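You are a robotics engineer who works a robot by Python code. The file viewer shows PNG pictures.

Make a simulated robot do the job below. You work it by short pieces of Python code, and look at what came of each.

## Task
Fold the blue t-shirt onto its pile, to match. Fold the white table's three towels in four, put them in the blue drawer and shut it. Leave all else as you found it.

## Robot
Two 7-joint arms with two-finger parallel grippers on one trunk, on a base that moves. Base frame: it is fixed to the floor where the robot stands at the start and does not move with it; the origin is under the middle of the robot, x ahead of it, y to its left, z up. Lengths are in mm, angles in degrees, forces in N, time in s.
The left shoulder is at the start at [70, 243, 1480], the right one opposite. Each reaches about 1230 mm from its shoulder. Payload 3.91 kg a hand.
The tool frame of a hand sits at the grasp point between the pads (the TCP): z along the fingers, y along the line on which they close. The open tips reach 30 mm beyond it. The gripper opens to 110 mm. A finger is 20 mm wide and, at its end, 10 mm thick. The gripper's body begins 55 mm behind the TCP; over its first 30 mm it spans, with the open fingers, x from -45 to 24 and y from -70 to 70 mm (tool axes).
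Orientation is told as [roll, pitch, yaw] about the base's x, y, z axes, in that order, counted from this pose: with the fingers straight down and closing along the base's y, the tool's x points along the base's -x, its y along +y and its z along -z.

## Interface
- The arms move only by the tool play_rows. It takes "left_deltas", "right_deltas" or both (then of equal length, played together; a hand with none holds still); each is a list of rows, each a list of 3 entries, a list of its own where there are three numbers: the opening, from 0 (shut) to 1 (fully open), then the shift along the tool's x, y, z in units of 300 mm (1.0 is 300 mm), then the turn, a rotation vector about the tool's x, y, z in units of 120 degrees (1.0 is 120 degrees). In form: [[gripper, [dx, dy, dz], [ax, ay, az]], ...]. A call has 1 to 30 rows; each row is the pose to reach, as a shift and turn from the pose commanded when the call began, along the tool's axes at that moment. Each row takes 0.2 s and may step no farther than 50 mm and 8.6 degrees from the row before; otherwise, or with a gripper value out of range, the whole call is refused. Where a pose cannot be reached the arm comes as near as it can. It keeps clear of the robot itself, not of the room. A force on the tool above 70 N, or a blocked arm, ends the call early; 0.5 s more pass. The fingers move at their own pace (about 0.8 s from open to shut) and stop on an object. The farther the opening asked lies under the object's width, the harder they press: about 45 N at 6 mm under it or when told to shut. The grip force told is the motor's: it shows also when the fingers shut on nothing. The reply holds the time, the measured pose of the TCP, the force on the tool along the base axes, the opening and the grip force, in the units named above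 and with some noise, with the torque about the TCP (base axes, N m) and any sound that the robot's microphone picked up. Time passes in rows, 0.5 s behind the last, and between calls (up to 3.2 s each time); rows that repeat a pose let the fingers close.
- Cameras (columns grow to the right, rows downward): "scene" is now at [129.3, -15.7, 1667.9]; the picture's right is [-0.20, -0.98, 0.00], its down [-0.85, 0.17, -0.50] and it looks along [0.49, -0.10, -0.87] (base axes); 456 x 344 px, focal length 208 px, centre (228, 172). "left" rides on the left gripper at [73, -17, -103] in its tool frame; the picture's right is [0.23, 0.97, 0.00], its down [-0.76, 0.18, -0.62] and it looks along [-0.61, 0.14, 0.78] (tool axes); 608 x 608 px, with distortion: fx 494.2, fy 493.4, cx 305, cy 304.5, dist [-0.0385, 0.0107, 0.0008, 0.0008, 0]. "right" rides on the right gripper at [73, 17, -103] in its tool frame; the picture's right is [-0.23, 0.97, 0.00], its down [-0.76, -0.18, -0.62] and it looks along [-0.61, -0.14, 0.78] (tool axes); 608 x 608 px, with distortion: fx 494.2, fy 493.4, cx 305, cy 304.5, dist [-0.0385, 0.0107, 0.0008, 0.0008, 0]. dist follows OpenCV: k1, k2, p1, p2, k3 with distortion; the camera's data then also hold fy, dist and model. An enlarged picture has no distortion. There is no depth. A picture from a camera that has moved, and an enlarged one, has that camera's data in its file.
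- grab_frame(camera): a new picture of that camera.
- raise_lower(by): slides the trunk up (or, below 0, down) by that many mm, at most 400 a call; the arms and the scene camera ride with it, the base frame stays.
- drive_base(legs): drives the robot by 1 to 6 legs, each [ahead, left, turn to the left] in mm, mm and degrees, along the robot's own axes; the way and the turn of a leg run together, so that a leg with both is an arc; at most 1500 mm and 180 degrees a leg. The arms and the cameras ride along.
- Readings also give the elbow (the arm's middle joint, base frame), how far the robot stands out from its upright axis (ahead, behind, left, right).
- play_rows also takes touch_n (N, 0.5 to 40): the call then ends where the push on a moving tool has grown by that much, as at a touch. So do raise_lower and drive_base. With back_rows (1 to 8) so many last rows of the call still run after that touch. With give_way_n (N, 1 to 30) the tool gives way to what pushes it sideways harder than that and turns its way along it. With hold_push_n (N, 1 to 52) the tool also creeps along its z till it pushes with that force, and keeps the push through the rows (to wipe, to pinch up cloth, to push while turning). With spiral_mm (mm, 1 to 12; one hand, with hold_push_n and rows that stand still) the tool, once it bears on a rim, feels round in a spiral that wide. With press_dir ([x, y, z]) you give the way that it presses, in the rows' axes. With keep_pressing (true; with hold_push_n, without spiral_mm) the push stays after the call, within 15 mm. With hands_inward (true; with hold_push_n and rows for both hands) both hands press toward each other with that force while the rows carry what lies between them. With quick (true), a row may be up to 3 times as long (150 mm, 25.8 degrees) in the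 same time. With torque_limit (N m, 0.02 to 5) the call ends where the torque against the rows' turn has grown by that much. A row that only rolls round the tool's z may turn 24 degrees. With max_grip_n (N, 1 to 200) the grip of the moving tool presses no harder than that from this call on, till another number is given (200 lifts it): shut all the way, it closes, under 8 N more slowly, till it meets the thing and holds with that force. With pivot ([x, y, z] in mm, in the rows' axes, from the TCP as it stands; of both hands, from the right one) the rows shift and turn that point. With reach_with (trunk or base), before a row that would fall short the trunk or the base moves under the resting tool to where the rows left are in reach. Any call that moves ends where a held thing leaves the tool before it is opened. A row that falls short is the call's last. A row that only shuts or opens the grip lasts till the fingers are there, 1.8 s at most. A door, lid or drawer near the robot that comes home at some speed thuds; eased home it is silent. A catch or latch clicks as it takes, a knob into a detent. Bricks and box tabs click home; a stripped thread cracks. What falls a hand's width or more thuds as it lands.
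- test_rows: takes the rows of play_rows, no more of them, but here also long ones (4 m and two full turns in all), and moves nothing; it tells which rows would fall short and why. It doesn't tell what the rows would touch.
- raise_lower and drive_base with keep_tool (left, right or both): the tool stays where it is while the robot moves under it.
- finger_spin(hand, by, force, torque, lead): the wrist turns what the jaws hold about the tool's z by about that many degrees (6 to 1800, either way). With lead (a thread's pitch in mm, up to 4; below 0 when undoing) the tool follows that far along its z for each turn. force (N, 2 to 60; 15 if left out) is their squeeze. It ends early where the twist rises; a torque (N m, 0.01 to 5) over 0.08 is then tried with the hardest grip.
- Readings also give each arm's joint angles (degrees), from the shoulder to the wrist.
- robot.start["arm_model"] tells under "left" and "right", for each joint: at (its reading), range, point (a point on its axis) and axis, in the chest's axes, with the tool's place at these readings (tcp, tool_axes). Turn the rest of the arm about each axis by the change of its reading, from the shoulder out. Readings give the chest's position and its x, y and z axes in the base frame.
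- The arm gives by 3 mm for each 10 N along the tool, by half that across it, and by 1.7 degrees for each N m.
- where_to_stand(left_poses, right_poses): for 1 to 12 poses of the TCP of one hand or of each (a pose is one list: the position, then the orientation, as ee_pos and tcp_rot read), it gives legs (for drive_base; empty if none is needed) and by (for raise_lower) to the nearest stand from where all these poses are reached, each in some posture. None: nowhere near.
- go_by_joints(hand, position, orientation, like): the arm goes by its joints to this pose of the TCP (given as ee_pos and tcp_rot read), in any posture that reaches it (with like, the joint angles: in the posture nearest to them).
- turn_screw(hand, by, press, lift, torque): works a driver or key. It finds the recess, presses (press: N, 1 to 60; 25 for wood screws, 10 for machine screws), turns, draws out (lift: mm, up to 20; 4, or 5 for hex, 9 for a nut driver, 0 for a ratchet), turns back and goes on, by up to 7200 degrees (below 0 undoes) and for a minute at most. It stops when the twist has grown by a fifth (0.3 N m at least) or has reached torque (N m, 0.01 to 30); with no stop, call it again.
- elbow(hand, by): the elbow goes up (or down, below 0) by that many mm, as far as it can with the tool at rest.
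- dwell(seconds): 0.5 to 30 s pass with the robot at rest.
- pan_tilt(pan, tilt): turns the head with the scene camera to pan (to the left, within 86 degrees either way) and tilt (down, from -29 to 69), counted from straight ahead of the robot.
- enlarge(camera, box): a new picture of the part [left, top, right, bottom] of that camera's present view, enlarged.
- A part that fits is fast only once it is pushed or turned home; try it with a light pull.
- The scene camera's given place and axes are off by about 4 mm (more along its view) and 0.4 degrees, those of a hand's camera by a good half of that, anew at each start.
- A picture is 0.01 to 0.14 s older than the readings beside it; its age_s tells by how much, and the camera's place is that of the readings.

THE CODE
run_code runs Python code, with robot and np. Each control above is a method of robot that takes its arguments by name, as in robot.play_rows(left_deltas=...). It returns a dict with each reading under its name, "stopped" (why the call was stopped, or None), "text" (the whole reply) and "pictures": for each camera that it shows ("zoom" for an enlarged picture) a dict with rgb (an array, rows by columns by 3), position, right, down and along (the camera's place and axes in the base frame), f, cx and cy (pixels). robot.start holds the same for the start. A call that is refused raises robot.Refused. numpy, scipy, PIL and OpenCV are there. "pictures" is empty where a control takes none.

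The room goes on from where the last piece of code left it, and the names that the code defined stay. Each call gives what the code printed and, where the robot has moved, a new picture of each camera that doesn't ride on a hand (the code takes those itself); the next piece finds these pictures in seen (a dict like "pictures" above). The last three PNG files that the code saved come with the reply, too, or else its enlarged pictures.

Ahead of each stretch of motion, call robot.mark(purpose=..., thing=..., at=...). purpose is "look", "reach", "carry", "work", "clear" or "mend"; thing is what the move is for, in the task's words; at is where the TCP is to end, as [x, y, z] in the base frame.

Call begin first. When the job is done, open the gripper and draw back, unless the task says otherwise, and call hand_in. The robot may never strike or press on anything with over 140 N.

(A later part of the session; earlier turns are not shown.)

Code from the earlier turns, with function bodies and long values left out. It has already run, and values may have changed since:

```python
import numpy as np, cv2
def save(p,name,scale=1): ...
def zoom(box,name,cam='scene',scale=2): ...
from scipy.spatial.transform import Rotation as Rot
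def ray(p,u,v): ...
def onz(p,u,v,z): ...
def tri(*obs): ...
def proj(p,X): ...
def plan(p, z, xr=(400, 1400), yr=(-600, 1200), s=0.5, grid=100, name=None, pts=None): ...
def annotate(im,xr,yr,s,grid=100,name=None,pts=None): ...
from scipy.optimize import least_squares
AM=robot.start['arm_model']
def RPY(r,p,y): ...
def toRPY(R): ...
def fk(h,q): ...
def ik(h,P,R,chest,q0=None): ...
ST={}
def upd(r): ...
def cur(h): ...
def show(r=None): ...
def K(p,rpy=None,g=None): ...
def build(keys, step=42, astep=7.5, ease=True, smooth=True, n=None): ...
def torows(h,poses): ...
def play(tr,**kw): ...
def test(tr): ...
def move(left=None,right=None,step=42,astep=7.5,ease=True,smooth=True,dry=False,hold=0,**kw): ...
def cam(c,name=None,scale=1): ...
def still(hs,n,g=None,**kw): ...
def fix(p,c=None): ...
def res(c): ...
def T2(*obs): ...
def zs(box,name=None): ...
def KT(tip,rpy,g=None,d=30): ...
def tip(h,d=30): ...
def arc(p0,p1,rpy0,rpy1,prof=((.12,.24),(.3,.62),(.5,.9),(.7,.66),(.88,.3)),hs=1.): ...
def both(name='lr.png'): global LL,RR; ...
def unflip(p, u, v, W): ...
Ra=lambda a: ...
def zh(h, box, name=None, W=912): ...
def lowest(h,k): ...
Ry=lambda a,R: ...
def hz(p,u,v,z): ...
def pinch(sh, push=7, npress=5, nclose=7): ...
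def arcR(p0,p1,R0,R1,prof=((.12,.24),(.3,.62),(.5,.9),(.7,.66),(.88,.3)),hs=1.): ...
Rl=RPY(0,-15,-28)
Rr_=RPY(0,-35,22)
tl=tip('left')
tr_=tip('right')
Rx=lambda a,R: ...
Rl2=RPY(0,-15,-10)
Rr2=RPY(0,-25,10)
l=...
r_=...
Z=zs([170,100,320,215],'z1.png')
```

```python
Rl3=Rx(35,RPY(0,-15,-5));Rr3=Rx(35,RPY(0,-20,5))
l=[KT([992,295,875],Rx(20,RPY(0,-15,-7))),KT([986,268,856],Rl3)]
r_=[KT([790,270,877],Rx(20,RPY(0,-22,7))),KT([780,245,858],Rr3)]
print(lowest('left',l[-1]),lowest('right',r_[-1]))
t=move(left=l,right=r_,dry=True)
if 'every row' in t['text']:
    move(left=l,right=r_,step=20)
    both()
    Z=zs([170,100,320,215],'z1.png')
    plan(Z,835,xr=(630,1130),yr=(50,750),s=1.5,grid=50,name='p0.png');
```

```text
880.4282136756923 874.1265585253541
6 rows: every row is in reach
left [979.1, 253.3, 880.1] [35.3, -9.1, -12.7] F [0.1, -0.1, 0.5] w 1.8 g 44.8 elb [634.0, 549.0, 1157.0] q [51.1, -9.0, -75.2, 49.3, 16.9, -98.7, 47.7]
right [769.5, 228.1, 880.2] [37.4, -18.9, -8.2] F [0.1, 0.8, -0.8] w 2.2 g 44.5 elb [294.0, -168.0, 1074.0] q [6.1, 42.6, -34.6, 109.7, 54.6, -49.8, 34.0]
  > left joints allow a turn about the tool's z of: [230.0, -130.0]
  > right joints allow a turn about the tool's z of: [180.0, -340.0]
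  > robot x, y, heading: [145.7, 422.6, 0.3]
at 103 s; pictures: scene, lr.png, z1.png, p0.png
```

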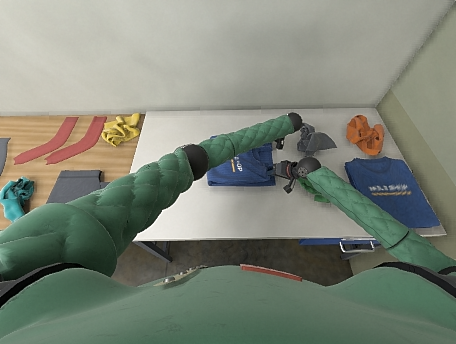

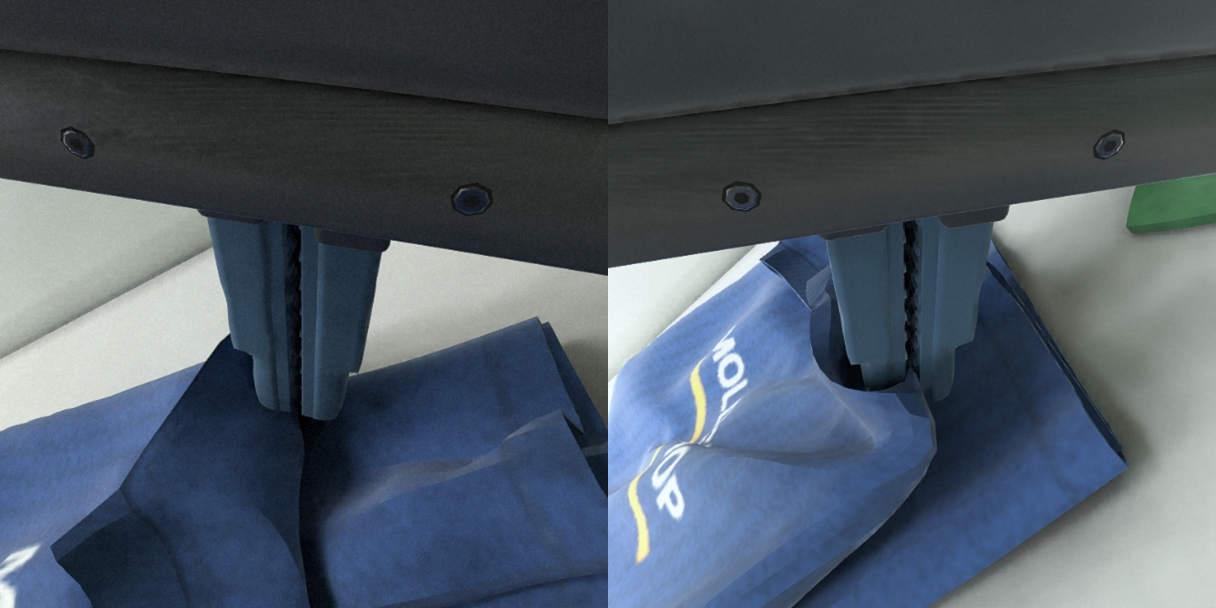

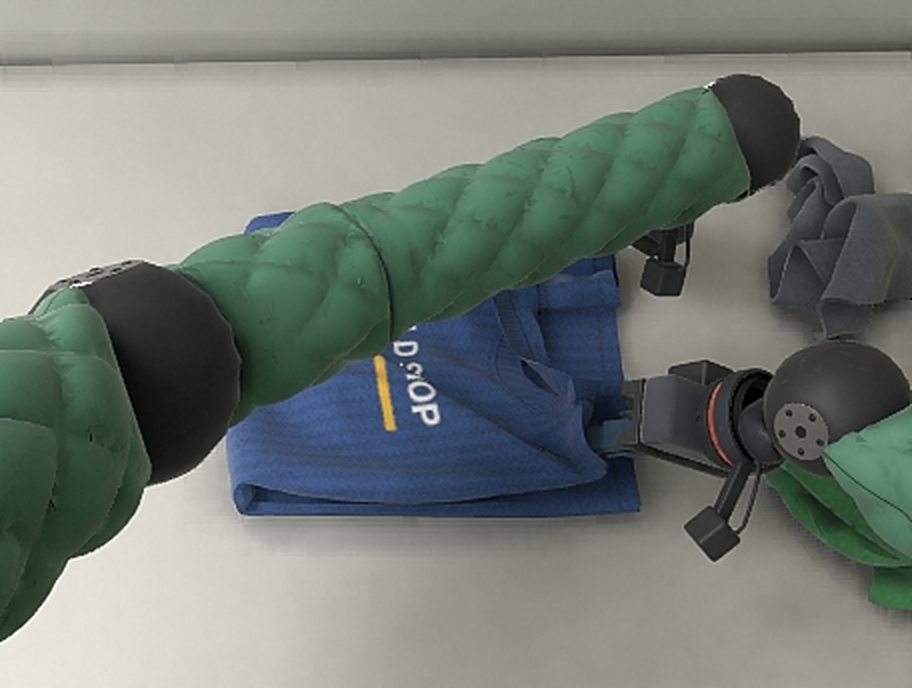

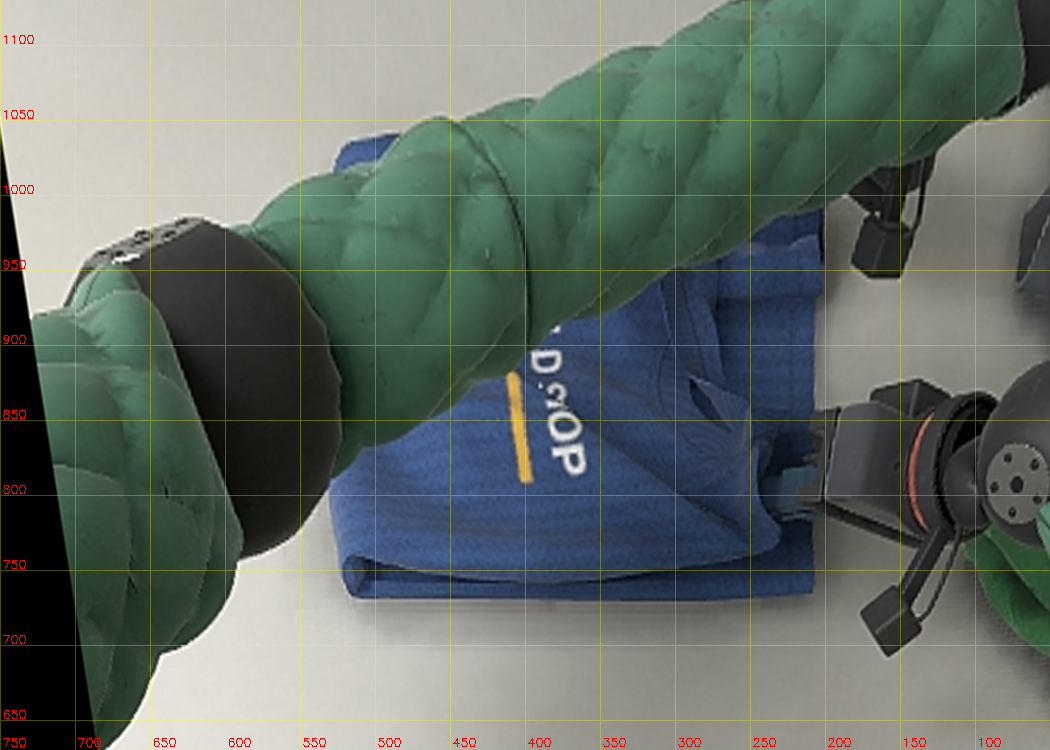

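```python
robot.mark(purpose='clear',thing='blue t-shirt',at=[985,400,980])
move(left=[KT([985,262,850],Rl3,0),KT([985,260,849],Rl3,.2)],right=[KT([778,240,850],Rr3,0),KT([778,238,849],Rr3,.2)],hold=2)
l=[KT([983,215,860],Rl3,.25),KT([985,230,920],RPY(15,-15,0),.3),KT([1010,400,960],RPY(0,-15,0),.3)]
r_=[KT([776,195,860],Rr3,.25),KT([760,180,900],RPY(15,-20,0),.3),KT([720,170,930],RPY(0,-20,0),.3)]
move(left=l,right=r_,step=35)
both()
Z=zs([170,100,320,215],'z1.png')
plan(Z,835,xr=(630,1130),yr=(50,750),s=1.5,grid=50,name='p0.png');
```

```text
left [977.4, 243.4, 873.0] [35.4, -9.5, -12.7] F [-0.2, -0.3, 0.7] w 21.8 g 0.0 elb [630.0, 535.0, 1158.0] q [51.0, -10.5, -75.5, 47.0, 16.2, -97.6, 48.2]
right [767.7, 221.6, 871.3] [37.3, -19.0, -8.1] F [-0.2, 0.4, 0.1] w 22.2 g 0.0 elb [290.0, -171.0, 1076.0] q [5.6, 43.0, -34.6, 109.0, 55.2, -48.8, 32.8]
  > left joints allow a turn about the tool's z of: [230.0, -130.0]
  > right joints allow a turn about the tool's z of: [180.0, -350.0]
  > robot x, y, heading: [145.7, 422.6, 0.3]
left [1000.9, 401.0, 988.6] [-0.1, -15.2, -0.1] F [0.2, -0.1, -0.3] w 33.4 g 0.1 elb [606.0, 771.0, 1119.0] q [45.0, 14.1, -55.5, 82.9, 31.8, -89.7, 49.4]
right [709.4, 171.0, 958.8] [-0.2, -20.4, 0.1] F [-0.1, 0.2, 0.1] w 33.1 g 0.1 elb [312.0, -208.0, 1116.0] q [9.9, 48.8, -40.2, 126.4, 26.2, -83.6, 52.7]
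  > left joints allow a turn about the tool's z of: [240.0, -150.0]
  > right joints allow a turn about the tool's z of: [180.0, -280.0]
  > robot x, y, heading: [145.7, 422.7, 0.3]
at 107 s; pictures: scene, lr.png, z1.png, p0.png
```

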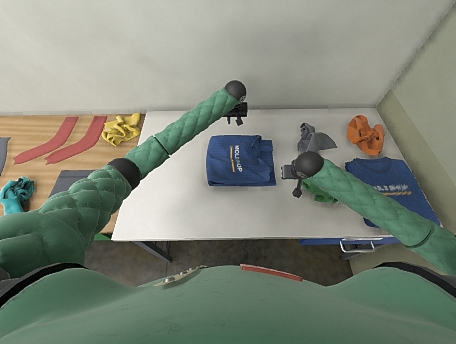

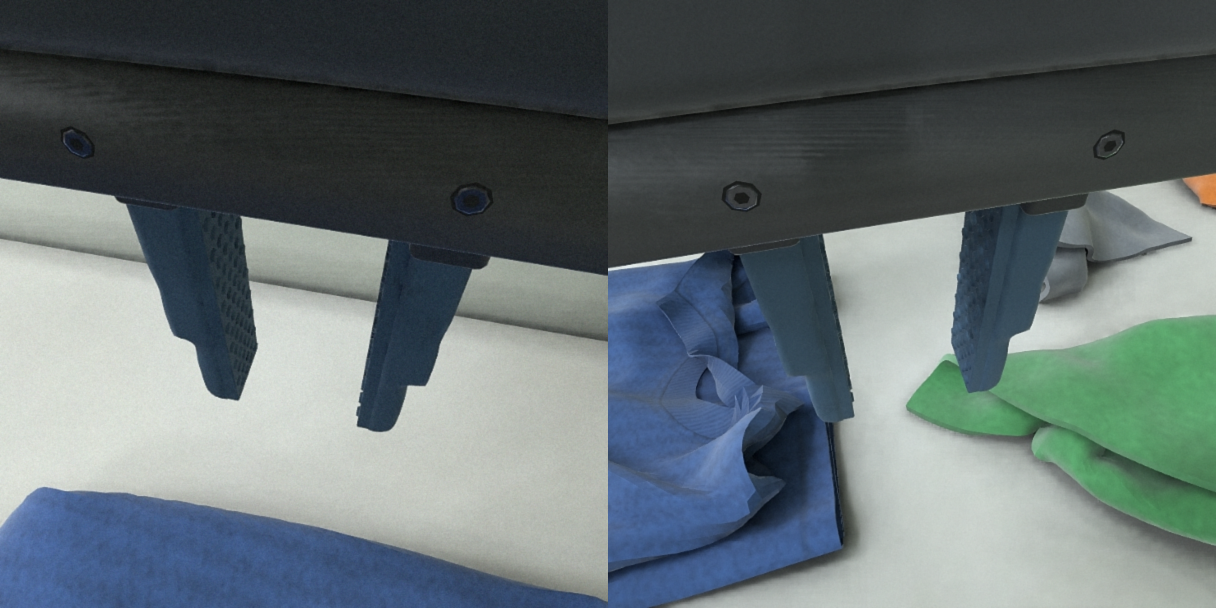

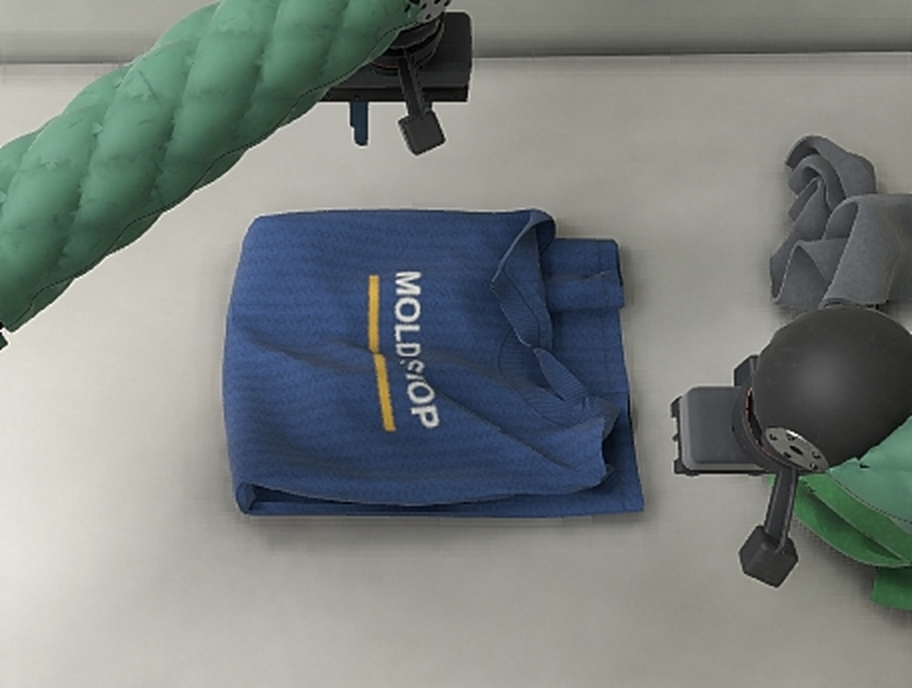

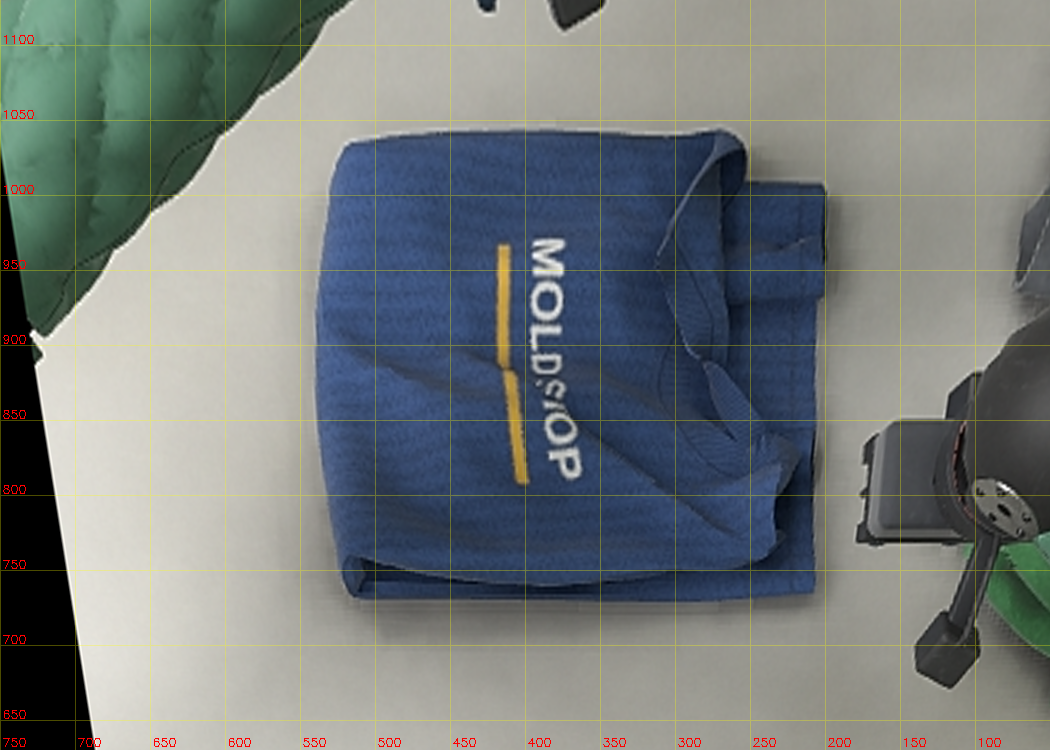

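```python
Zc=zs([232,130,284,190],'z1.png')
ZR=zh('right',[0,230,260,600],'z2.png',W=700)
print(Zc['rgb'].shape,ZR['rgb'].shape)
```

```text
(344, 456, 3) (608, 608, 3)
at 107 s; pictures: z1.png, z2.png
```

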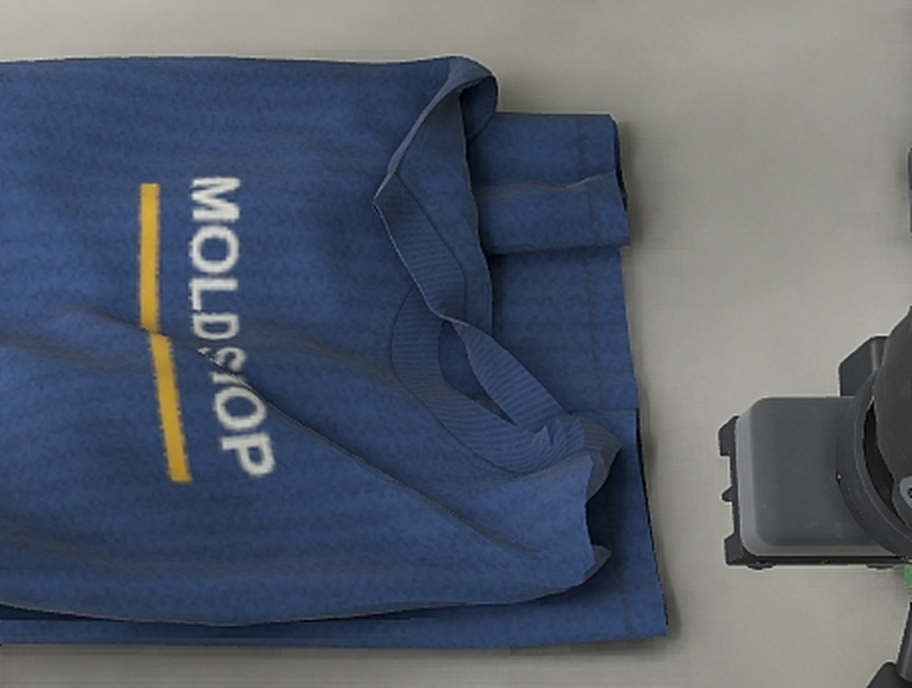

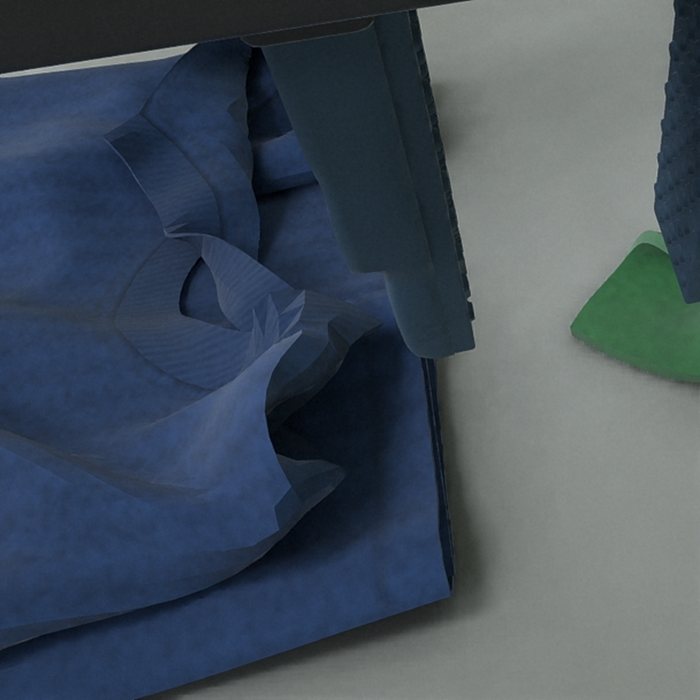

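```python
def tz(Zs_,a,Zh_,b,W): return tri((Zs_,a[0]/2,a[1]/2),unflip(Zh_,*b,W))
for nm,a,b in [('far collar pt',(373,203),(105,137)),('far base',(395,172),(143,112)),('mid',(440,315),(165,236)),('neck front',(441,360),(180,305)),('near tip',(590,455),(301,333)),('near2',(620,447),(380,324)),('near3',(611,553),(346,470)),('near4',(585,583),(280,535)),('hem',(667,634),(450,597)),('spike',(549,428),(269,290))]:
    print(nm,tz(Zc,a,ZR,b,700))
```

```text
far collar pt (array([934. , 315.3, 862. ]), [1.1, 1.1])
far base (array([951.6, 304.8, 861.5]), [0.9, 0.9])
mid (array([883.5, 288.8, 847.1]), [0.2, 0.2])
neck front (array([873.2, 287.7, 826. ]), [1.7, 1.7])
near tip (array([802. , 235.4, 862.1]), [0.6, 0.6])
near2 (array([818.3, 217.6, 844.5]), [0.6, 0.6])
near3 (array([766.7, 227.2, 845. ]), [0.3, 0.3])
near4 (array([749. , 240.7, 850.2]), [0.5, 0.5])
hem (array([736.1, 205.9, 831.6]), [0.4, 0.4])
spike (array([819.3, 247.6, 861.4]), [3.5, 3.5])
at 107 s; pictures: none, as the robot has not moved
```

```python
Rl=RPY(0,15,0);Rr_=RPY(0,15,0)
robot.mark(purpose='reach',thing='blue t-shirt',at=[985,514,905])
l=[KT([995,470,925],RPY(0,3,0),.42),KT([982,514,878],Rl,.48)]
r_=[KT([755,400,925],RPY(0,0,0),.42),KT([778,509,878],Rr_,.48)]
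t=move(left=l,right=r_,dry=True)
print(robot.test_rows(left_deltas=torows('left',[KT([982,500,823],Rl,0)]),right_deltas=torows('right',[KT([778,495,823],Rr_,0)]))['text'])
```

```text
10 rows: every row is in reach
every row is in reach
at 107 s; pictures: scene
```

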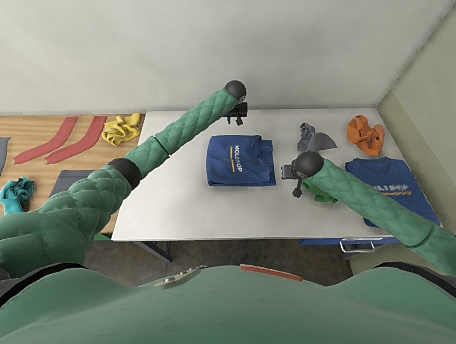

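```python
move(left=l,right=r_)
both()
```

```text
left [991.1, 513.2, 907.8] [0.2, 15.1, 0.0] F [-0.3, 0.1, 0.2] w 51.4 g 0.0 elb [607.0, 780.0, 1123.0] q [45.1, 14.9, -50.6, 66.4, 49.8, -102.6, 36.2]
right [784.5, 508.3, 905.2] [-0.1, 15.2, 0.3] F [-0.3, 0.2, 0.6] w 52.3 g 0.1 elb [548.0, 91.0, 1061.0] q [36.2, 13.2, -60.7, 90.1, 50.5, -104.8, 61.4]
  > left joints allow a turn about the tool's z of: [210.0, -130.0]
  > right joints allow a turn about the tool's z of: [120.0, -240.0]
  > robot x, y, heading: [145.7, 422.7, 0.3]
at 111 s; pictures: scene, lr.png
```

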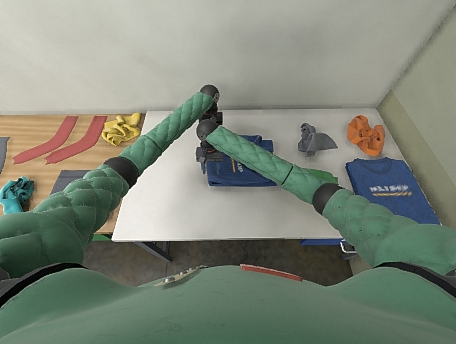

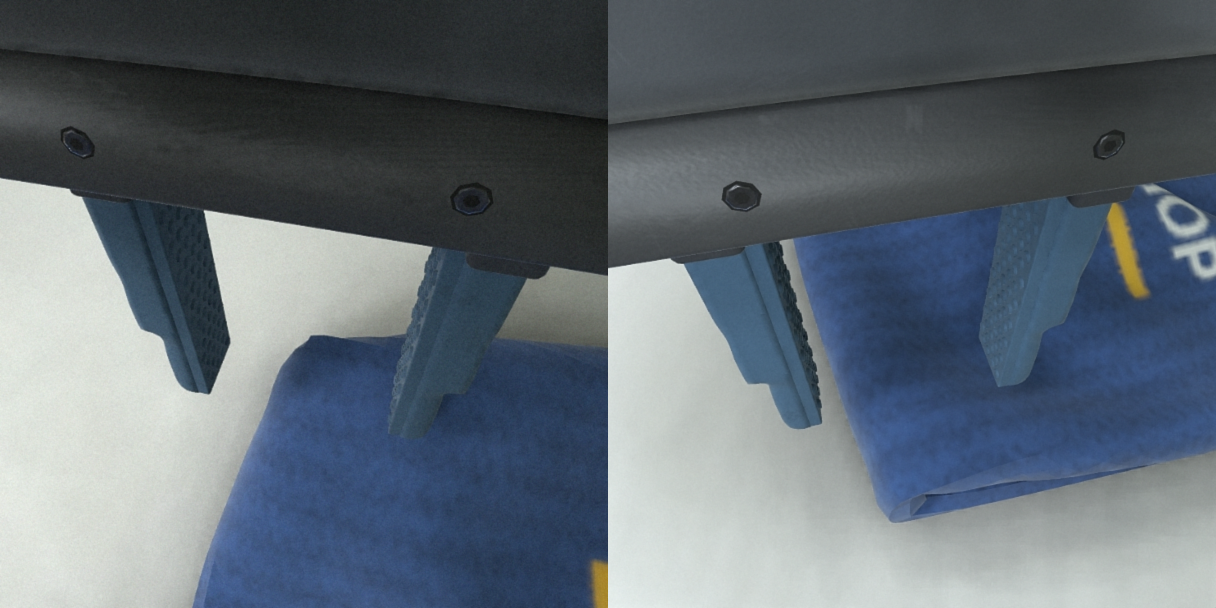

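```python
for z in (830,840,850):
    print(z,[hz(LL,u,v,z) for u,v in((311,336),(277,378),(240,470),(195,600))],[hz(RR,u-608,v,z) for u,v in((893,522),(875,485),(835,380),(795,245))])
print(tri(unflip(LL,311,336,608),(Z,257/2,215/2)),tri(unflip(RR,893-608,522,608),(Z,245/2,514/2)))
```

```text
830 [array([1015.8,  520. ,  830. ]), array([995.1, 529.8, 830. ]), array([956.8, 535.1, 830. ]), array([910.6, 539. , 830. ])] [array([737.9, 520. , 830. ]), array([751.7, 523.9, 830. ]), array([793.9, 532. , 830. ]), array([858.3, 539.8, 830. ])]
840 [array([1012.3,  518.8,  840. ]), array([992.7, 528.1, 840. ]), array([956.3, 533.1, 840. ]), array([912.5, 536.8, 840. ])] [array([738. , 520.3, 840. ]), array([751.1, 524. , 840. ]), array([791.1, 531.7, 840. ]), array([852.2, 539.1, 840. ])]
850 [array([1008.9,  517.5,  850. ]), array([990.3, 526.4, 850. ]), array([955.8, 531.1, 850. ]), array([914.4, 534.6, 850. ])] [array([738.1, 520.5, 850. ]), array([750.5, 524.1, 850. ]), array([788.4, 531.3, 850. ]), array([846.1, 538.3, 850. ])]
(array([1000.7,  514.1,  873.5]), [0.5, 0.5]) (array([738.4, 517.2, 819.9]), [2.6, 2.6])
at 111 s; pictures: none, as the robot has not moved
```

```python
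Rl=Rx(-5,RPY(0,15,0));Rr_=Rl.copy()
move(left=[KT([975,511,838],Rl,.48)],right=[KT([775,511,838],Rr_,.48)],step=20)
robot.mark(purpose='work',thing='blue t-shirt',at=[983,492,856])
pinch({'left':[0,-20,0],'right':[0,-20,0]},push=7,npress=6,nclose=8)
both()
```

```text
left [982.1, 513.3, 866.7] [-5.2, 14.8, -1.2] F [0.1, -0.4, 0.7] w 51.4 g 0.2 elb [592.0, 783.0, 1108.0] q [42.7, 15.2, -49.8, 64.7, 52.0, -96.9, 33.4]
right [783.1, 513.6, 867.4] [-5.0, 15.0, -1.5] F [0.0, 0.2, 0.3] w 52.3 g 0.1 elb [549.0, 108.0, 1057.0] q [36.2, 11.5, -63.3, 85.6, 47.4, -104.7, 62.0]
  > left joints allow a turn about the tool's z of: [210.0, -90.0]
  > right joints allow a turn about the tool's z of: [120.0, -240.0]
  > robot x, y, heading: [145.7, 422.6, 0.3]
left [980.0, 493.3, 859.1] [-5.1, 15.0, -1.1] F [-1.6, 2.0, 7.4] w 8.1 g 19.3 elb [595.1, 766.0, 1106.0] q [42.8, 13.3, -50.1, 62.9, 51.3, -96.4, 33.8]
right [780.3, 493.5, 858.3] [-4.9, 14.6, -1.4] F [0.4, 1.7, 6.7] w 8.6 g 25.1 elb [541.0, 92.0, 1055.0] q [35.4, 13.3, -63.1, 86.4, 47.0, -103.8, 61.1]
  > left joints allow a turn about the tool's z of: [210.0, -100.0]
  > right joints allow a turn about the tool's z of: [130.0, -240.0]
  > robot x, y, heading: [145.7, 422.7, 0.3]
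at 116 s; pictures: scene, lr.png
```

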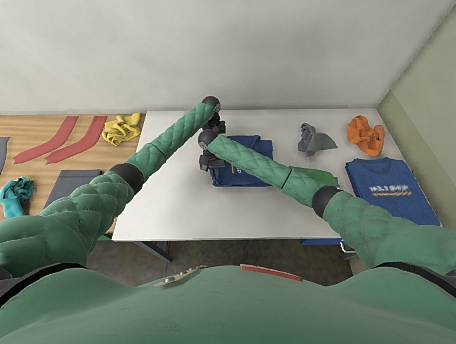

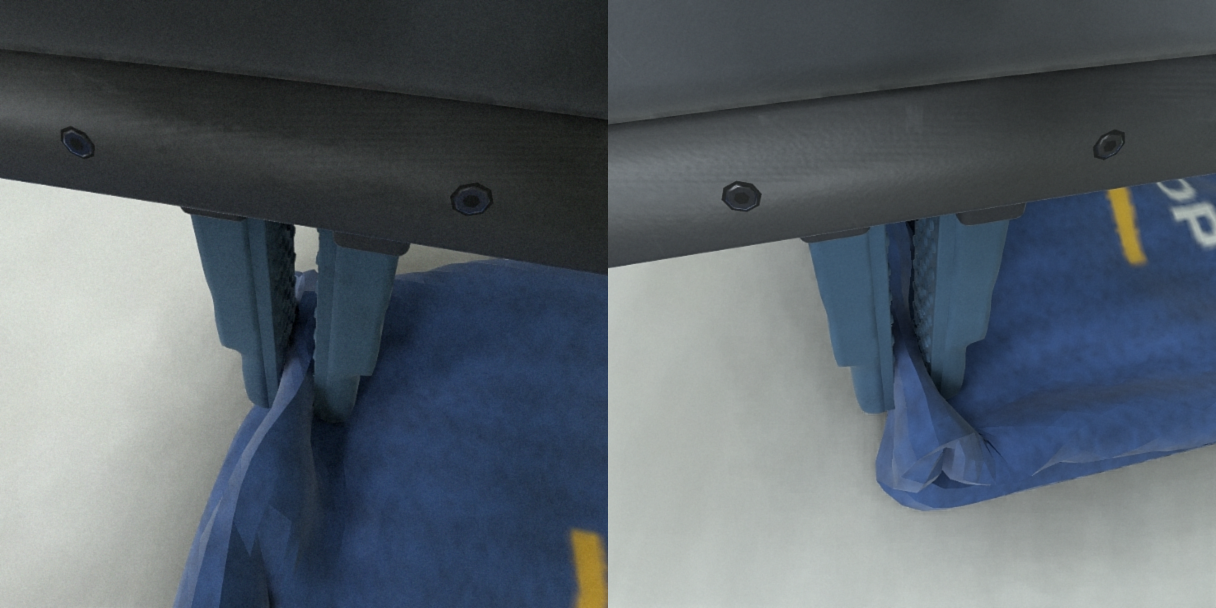

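```python
Rz=lambda a,R:Rot.from_euler('z',a,degrees=True).as_matrix()@R
Rp=Rl.copy()
def pack(M,psi,rho,g=None,hw=101):
    R=Rz(psi,Rx(-rho,Rp));d=np.array([np.cos(np.radians(psi)),np.sin(np.radians(psi)),0])*hw
    return KT(np.array(M)+d,R,g),KT(np.array(M)-d,R,g)
def packmove(keys,**kw):
    ks=[pack(*k) for k in keys]
    return move(left=[k[0] for k in ks],right=[k[1] for k in ks],**kw)
print(tip('left'),tip('right'))
keys=[((873,455,925),0,3),((868,360,1065),5,10),((850,290,1170),30,22),((825,200,1225),65,38),((800,130,1235),90,50)]
t=packmove(keys,dry=True)
```

```text
[972.21639703 490.78213235 830.23694633] [772.70519788 491.12234011 829.3748256 ]
21 rows: every row is in reach
at 116 s; pictures: scene
```

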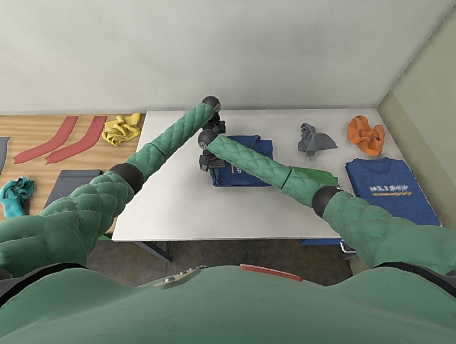

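```python
robot.mark(purpose='carry',thing='blue t-shirt',at=[780,130,1255])
packmove(keys,step=35,astep=6)
both()
Z=zs([220,60,456,240],'z1.png')
```

```text
left [772.6, 238.2, 1250.5] [-55.8, 8.5, 77.4] F [0.0, -1.3, -1.7] w 7.5 g 16.4 elb [500.0, 642.0, 1019.0] q [29.3, 0.3, -52.7, 123.6, -9.8, -94.9, 135.6]
right [776.3, 36.8, 1251.9] [-55.6, 8.9, 77.5] F [-0.2, 1.5, -1.1] w 7.5 g 20.4 elb [392.0, -331.0, 1503.0] q [104.5, 74.8, -123.5, 140.2, 18.8, -77.5, -0.6]
  > left joints allow a turn about the tool's z of: [340.0, -30.0]
  > right joints allow a turn about the tool's z of: [180.0, -180.0]
  > robot x, y, heading: [145.7, 422.6, 0.3]
at 123 s; pictures: scene, lr.png, z1.png
```

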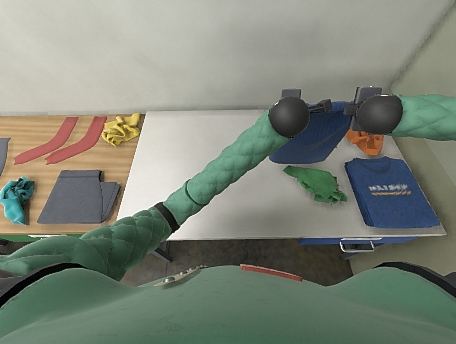

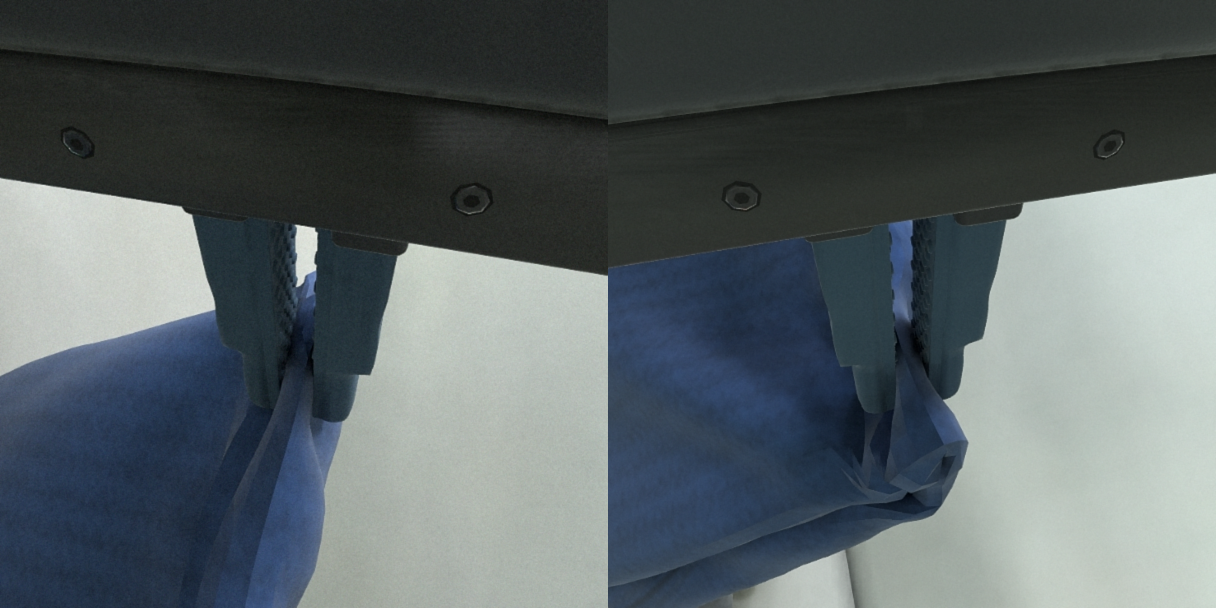

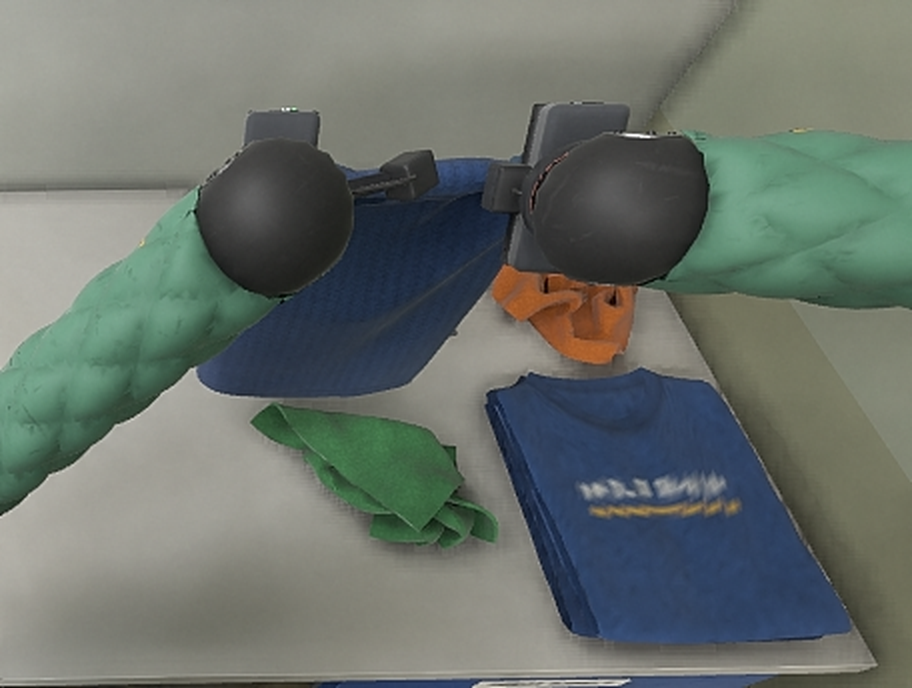

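```python
Zp3=zs([335,145,455,240])
plan(Zp3,850,xr=(450,950),yr=(-520,-50),s=1.6,grid=50,name='p2.png');
keys=[((860,-100,1230),90,50),((885,-280,1190),90,50),((720,-280,1040),90,48),((570,-280,880),90,40)]
t=packmove(keys,dry=True)
```

```text
22 rows: left hand would fall short: row 10, 11, 12, 13, 14, 15, 16, 17, 18, 19, 20, 21, 22 (row 10: the arm would meet the robot's body; short by 41.0 mm and 0.0 degrees; no clear posture reaches the last pose from here; it does with the base 0.0 mm ahead and -200.0 to the left; with reach_with the robot looks for a place from which the rows are in reach)
at 124 s; pictures: scene, p2.png
```

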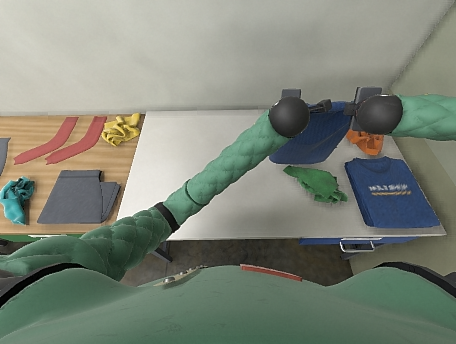

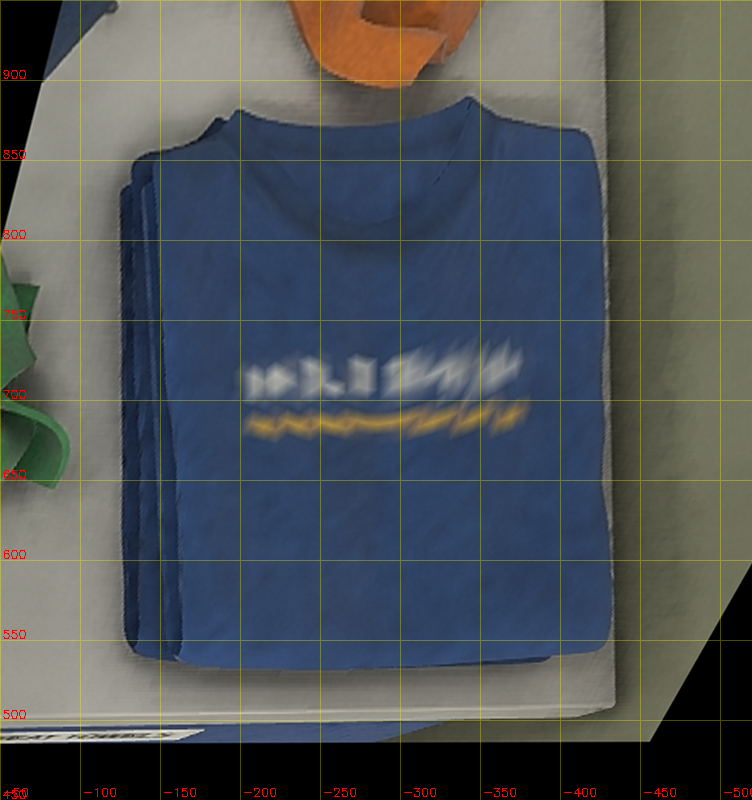

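```python
def swivel(h,k,chest,zs_=(900,1000,1100,1200,1300,1400),q0=None):
    P,R,_=k;m=AM[h];rg=np.array(m['range']);out=[]
    q=np.array(ST[h+'_joint angles'] if q0 is None else q0,float)
    for z in sorted(zs_,reverse=True):
        def f(q):
            p,Rr,pts=fk(h,q)
            return np.r_[p+chest-P,300*Rot.from_matrix(Rr@R.T).as_rotvec(),0.03*(pts[3,2]+chest[2]-z)]
        s=least_squares(f,np.clip(q,rg[:,0]+2.1,rg[:,1]-2.1),bounds=(rg[:,0]+2,rg[:,1]-2));q=s.x
        print('   ',z,'err',round(np.linalg.norm(s.fun[:6]),1),'elb',(fk(h,q)[2][3]+chest).round(),'q',q.round())
print('now');swivel('right',cur('right')+(0,),np.array(ST['chest position']))
for k in [((885,-280,1190),90,50),((720,-280,1040),90,48),((570,-280,880),90,40)]:
    print(k);swivel('right',pack(*k)[1],np.array([110,230,1479.5]),zs_=(900,1050,1200))
```

```text
now
    1400 err 0.0 elb [ 366. -338. 1400.] q [ 57.  76. -73. 139.  18. -81. -13.]
    1300 err 0.0 elb [ 340. -319. 1300.] q [ 26.  69. -38. 139.  16. -84. -25.]
    1200 err 0.0 elb [ 320. -276. 1200.] q [ 13.  58. -20. 139.  13. -88. -37.]
    1100 err 0.0 elb [ 307. -199. 1100.] q [  7.  44.  -9. 139.   9. -90. -52.]
    1000 err 0.0 elb [ 308.  -57. 1000.] q [  6.  25.   1. 139.   3. -93. -72.]
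    900 err 0.0 elb [339. 150. 953.] q [  9.   2.  12. 139.  -5. -92. -97.]
((885, -280, 1190), 90, 50)
    1200 err 0.0 elb [ 245. -468. 1200.] q [  7.  58.  -4. 112.  25. -61. -56.]
    1050 err 0.0 elb [ 284. -319. 1050.] q [ 10.  34.  13. 112.  19. -71. -83.]
    900 err 0.0 elb [ 376. -130.  994.] q [  19.   11.   28.  112.   10.  -78. -109.]
((720, -280, 1040), 90, 48)
    1200 err 0.0 elb [  71. -464. 1200.] q [-27.  56.  10. 120.  12. -49. -46.]
    1050 err 0.0 elb [  64. -322. 1050.] q [-19.  34.  19. 120.  18. -56. -77.]
    900 err 0.0 elb [206. -40. 941.] q [   0.    1.   40.  120.   18.  -70. -120.]
((570, -280, 880), 90, 40)
    1200 err 0.0 elb [ -41. -424. 1200.] q [-43.  49.  10. 118.   2. -40. -44.]
    1050 err 0.0 elb [ -72. -233. 1050.] q [-34.  23.  23. 118.  18. -46. -87.]
    900 err 0.0 elb [112.  62. 947.] q [  -9.  -11.   51.  118.   25.  -63. -138.]
at 124 s; pictures: none, as the robot has not moved
```

```python
r=upd(robot.elbow(hand='right',by=-500));show(r);print(ST['stands out'])
```

```text
Traceback (most recent call last):
  File "code54", line 2, in <module>
    r=upd(robot.elbow(hand='right',by=-500));show(r);print(ST['stands out'])
          ~~~~~~~~~~~^^^^^^^^^^^^^^^^^^^^^^
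Refused: -500 is not a number from -400 to 400
at 124 s; pictures: none, as the robot has not moved
```

```python
r=upd(robot.elbow(hand='right',by=-400));show(r);print(ST['stands out'])
```

```text
left [772.9, 238.6, 1250.4] [-55.7, 8.5, 77.4] F [0.1, -1.3, -1.6] w 7.5 g 16.5 elb [500.0, 642.0, 1020.0] q [29.3, 0.3, -52.7, 123.4, -9.8, -94.8, 135.7]
right [776.5, 36.9, 1251.7] [-55.8, 8.9, 77.6] F [-0.5, 1.4, -1.4] w 7.5 g 20.2 elb [302.0, -193.0, 1099.0] q [6.7, 44.5, -7.4, 140.1, 9.3, -90.7, -52.3]
  > robot x, y, heading: [145.7, 422.6, 0.3]
[660.0, 270.0, 320.0, 720.0]
at 130 s; pictures: scene
```

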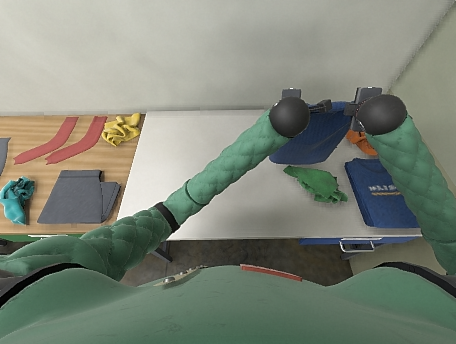

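```python
r=upd(robot.elbow(hand='right',by=-130));show(r);print(ST['stands out'])
if ST['stands out'][3]<580:
    r=upd(robot.drive_base(legs=[[-40,-200,0]]));show(r);print(ST['stands out'])
    Zp3=zs([270,130,430,250],'z1.png')
    plan(Zp3,850,xr=(450,950),yr=(-520,-50),s=1.6,grid=50,name='p2.png');
```

```text
left [772.8, 237.6, 1250.2] [-55.7, 8.4, 77.4] F [0.2, -1.2, -1.5] w 7.5 g 16.3 elb [501.0, 640.0, 1020.0] q [29.4, 0.1, -52.9, 123.2, -9.9, -94.9, 135.7]
right [776.5, 35.8, 1251.7] [-55.7, 8.8, 77.5] F [0.1, 1.2, -0.9] w 7.5 g 21.0 elb [314.0, 34.0, 968.0] q [6.5, 15.5, 7.1, 140.0, 0.1, -93.2, -83.4]
  > robot x, y, heading: [145.7, 422.6, 0.3]
[660.0, 270.0, 320.0, 470.0]
left [734.5, 35.0, 1250.5] [-55.7, 8.6, 77.2] F [0.3, -1.3, -1.5] w 7.5 g 16.4 elb [462.0, 435.0, 1020.0] q [29.3, 0.3, -52.7, 123.4, -9.8, -94.8, 135.7]
right [737.1, -166.9, 1253.0] [-55.8, 9.0, 77.3] F [-0.4, 1.7, -1.2] w 7.5 g 19.7 elb [275.0, -172.0, 968.0] q [6.7, 15.4, 6.7, 140.0, -0.2, -93.4, -83.3]
  > robot x, y, heading: [106.3, 220.0, 0.0]
[660.0, 270.0, 320.0, 470.0]
at 135 s; pictures: scene, z1.png, p2.png
```

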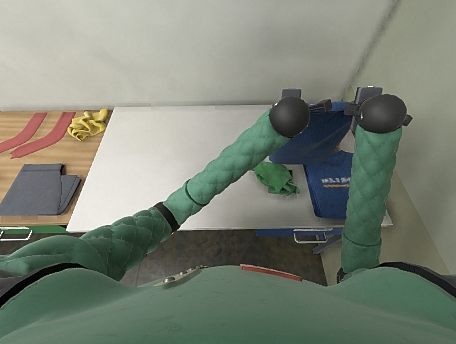

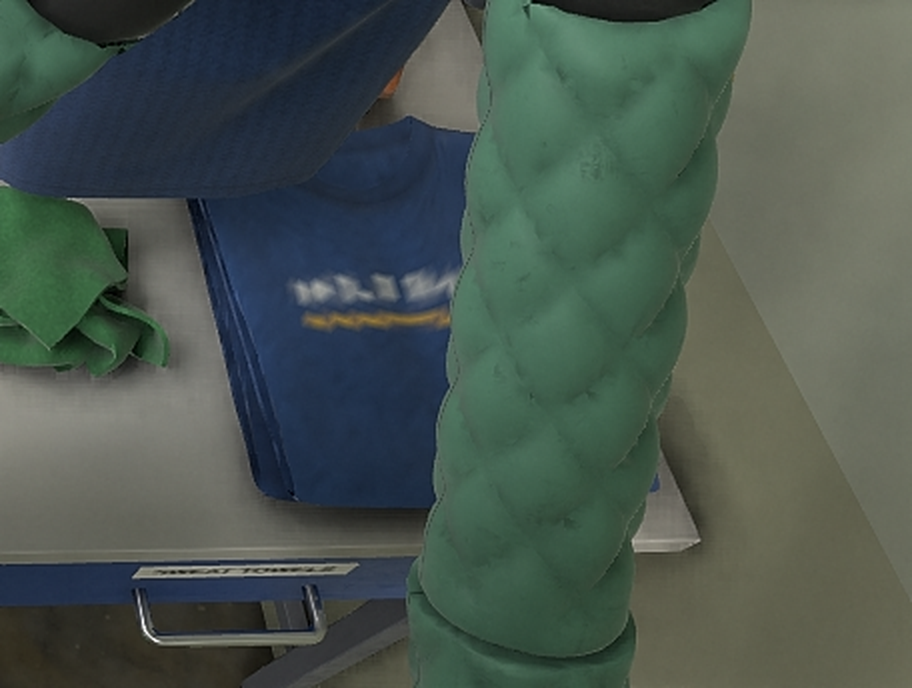

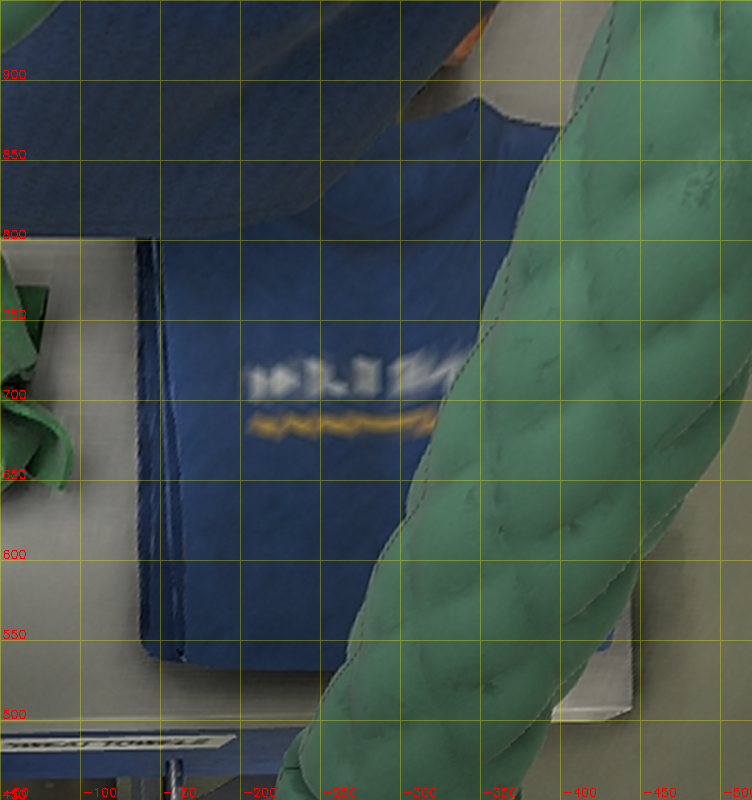

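```python
print(onz(Zp3,700/2,541/2,820), onz(Zp3,297/2,499/2,850))
k1=[((830,-180,1238),90,50),((890,-288,1215),90,50)]
k2=[((865,-289,1160),90,50),((820,-290,1112),90,50),((775,-291,1065),90,48),((670,-292,965),90,45)]
k3=[((597,-294,892),90,42),((580,-295,874),90,40)]
t=packmove(k1+k2+k3,dry=True)
if 'every row' in t['text']:
    packmove(k1,step=30);print(ST['stands out'])
    Z=zs([270,60,456,250],'z1.png');both()
```

```text
[ 515.53374585 -468.47542537  820.        ] [ 536.83884338 -166.08330064  850.        ]
19 rows: every row is in reach
left [867.5, -182.4, 1231.2] [-56.0, 8.6, 77.7] F [0.1, -1.3, -1.6] w 7.5 g 16.3 elb [541.0, 288.0, 1117.0] q [42.7, -15.4, -56.4, 87.7, -10.4, -80.7, 144.4]
right [867.0, -384.6, 1229.4] [-55.9, 8.5, 77.8] F [-0.1, 1.5, -1.4] w 7.5 g 20.7 elb [330.0, -265.0, 1019.0] q [14.0, 25.2, 19.1, 114.7, 16.5, -77.9, -92.5]
  > left joints allow a turn about the tool's z of: [290.0, 0.0]
  > right joints allow a turn about the tool's z of: [130.0, -140.0]
  > robot x, y, heading: [106.4, 220.2, 0.0]
[790.0, 270.0, 320.0, 670.0]
at 140 s; pictures: scene, z1.png, lr.png
```

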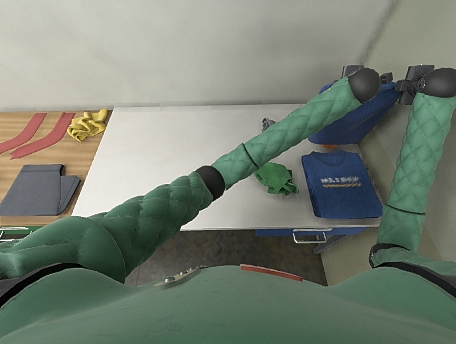

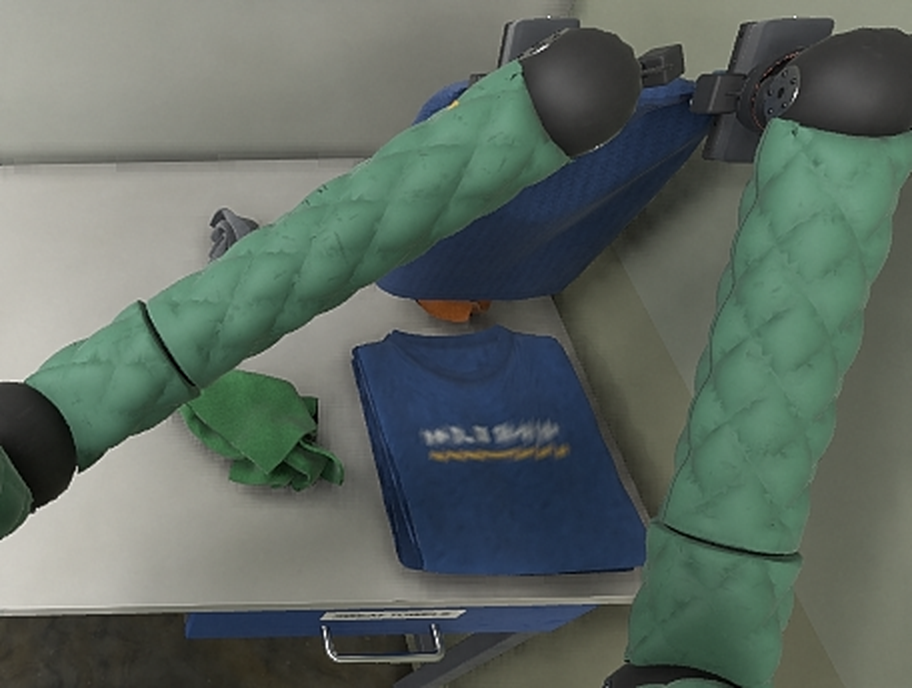

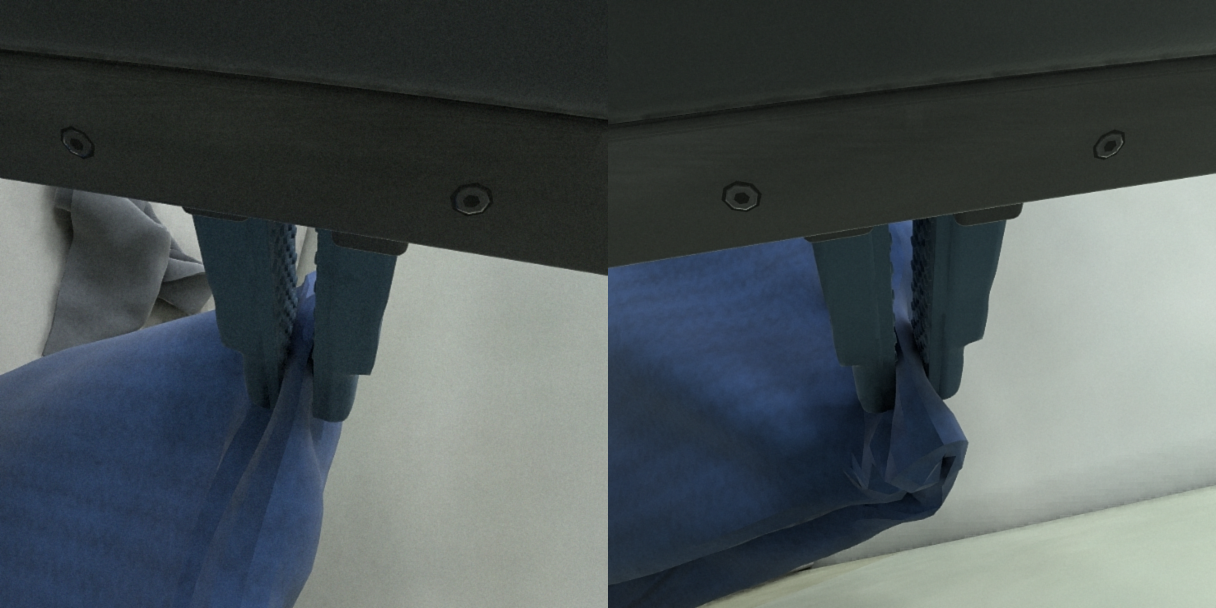

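```python
k2=[((872,-289,1165),90,50),((828,-290,1115),90,50),((778,-291,1065),90,48),((725,-292,1015),90,46)]
packmove(k2,step=22);print(ST['stands out'])
Z=zs([270,90,456,250],'z1.png');both()
```

```text
left [702.2, -182.4, 1033.2] [-52.0, 9.1, 78.1] F [0.0, -1.1, -1.3] w 7.5 g 16.8 elb [432.0, 338.0, 1018.0] q [27.4, -9.5, -70.2, 92.7, -19.7, -78.8, 156.3]
right [702.2, -384.3, 1033.4] [-52.2, 9.1, 77.9] F [-0.2, 1.3, -0.7] w 7.4 g 20.5 elb [106.0, -199.0, 972.0] q [-11.9, 17.1, 27.1, 120.2, 18.5, -62.2, -96.8]
  > left joints allow a turn about the tool's z of: [230.0, 0.0]
  > right joints allow a turn about the tool's z of: [80.0, -170.0]
  > robot x, y, heading: [106.4, 220.2, 0.0]
[630.0, 270.0, 310.0, 670.0]
at 145 s; pictures: scene, z1.png, lr.png
```

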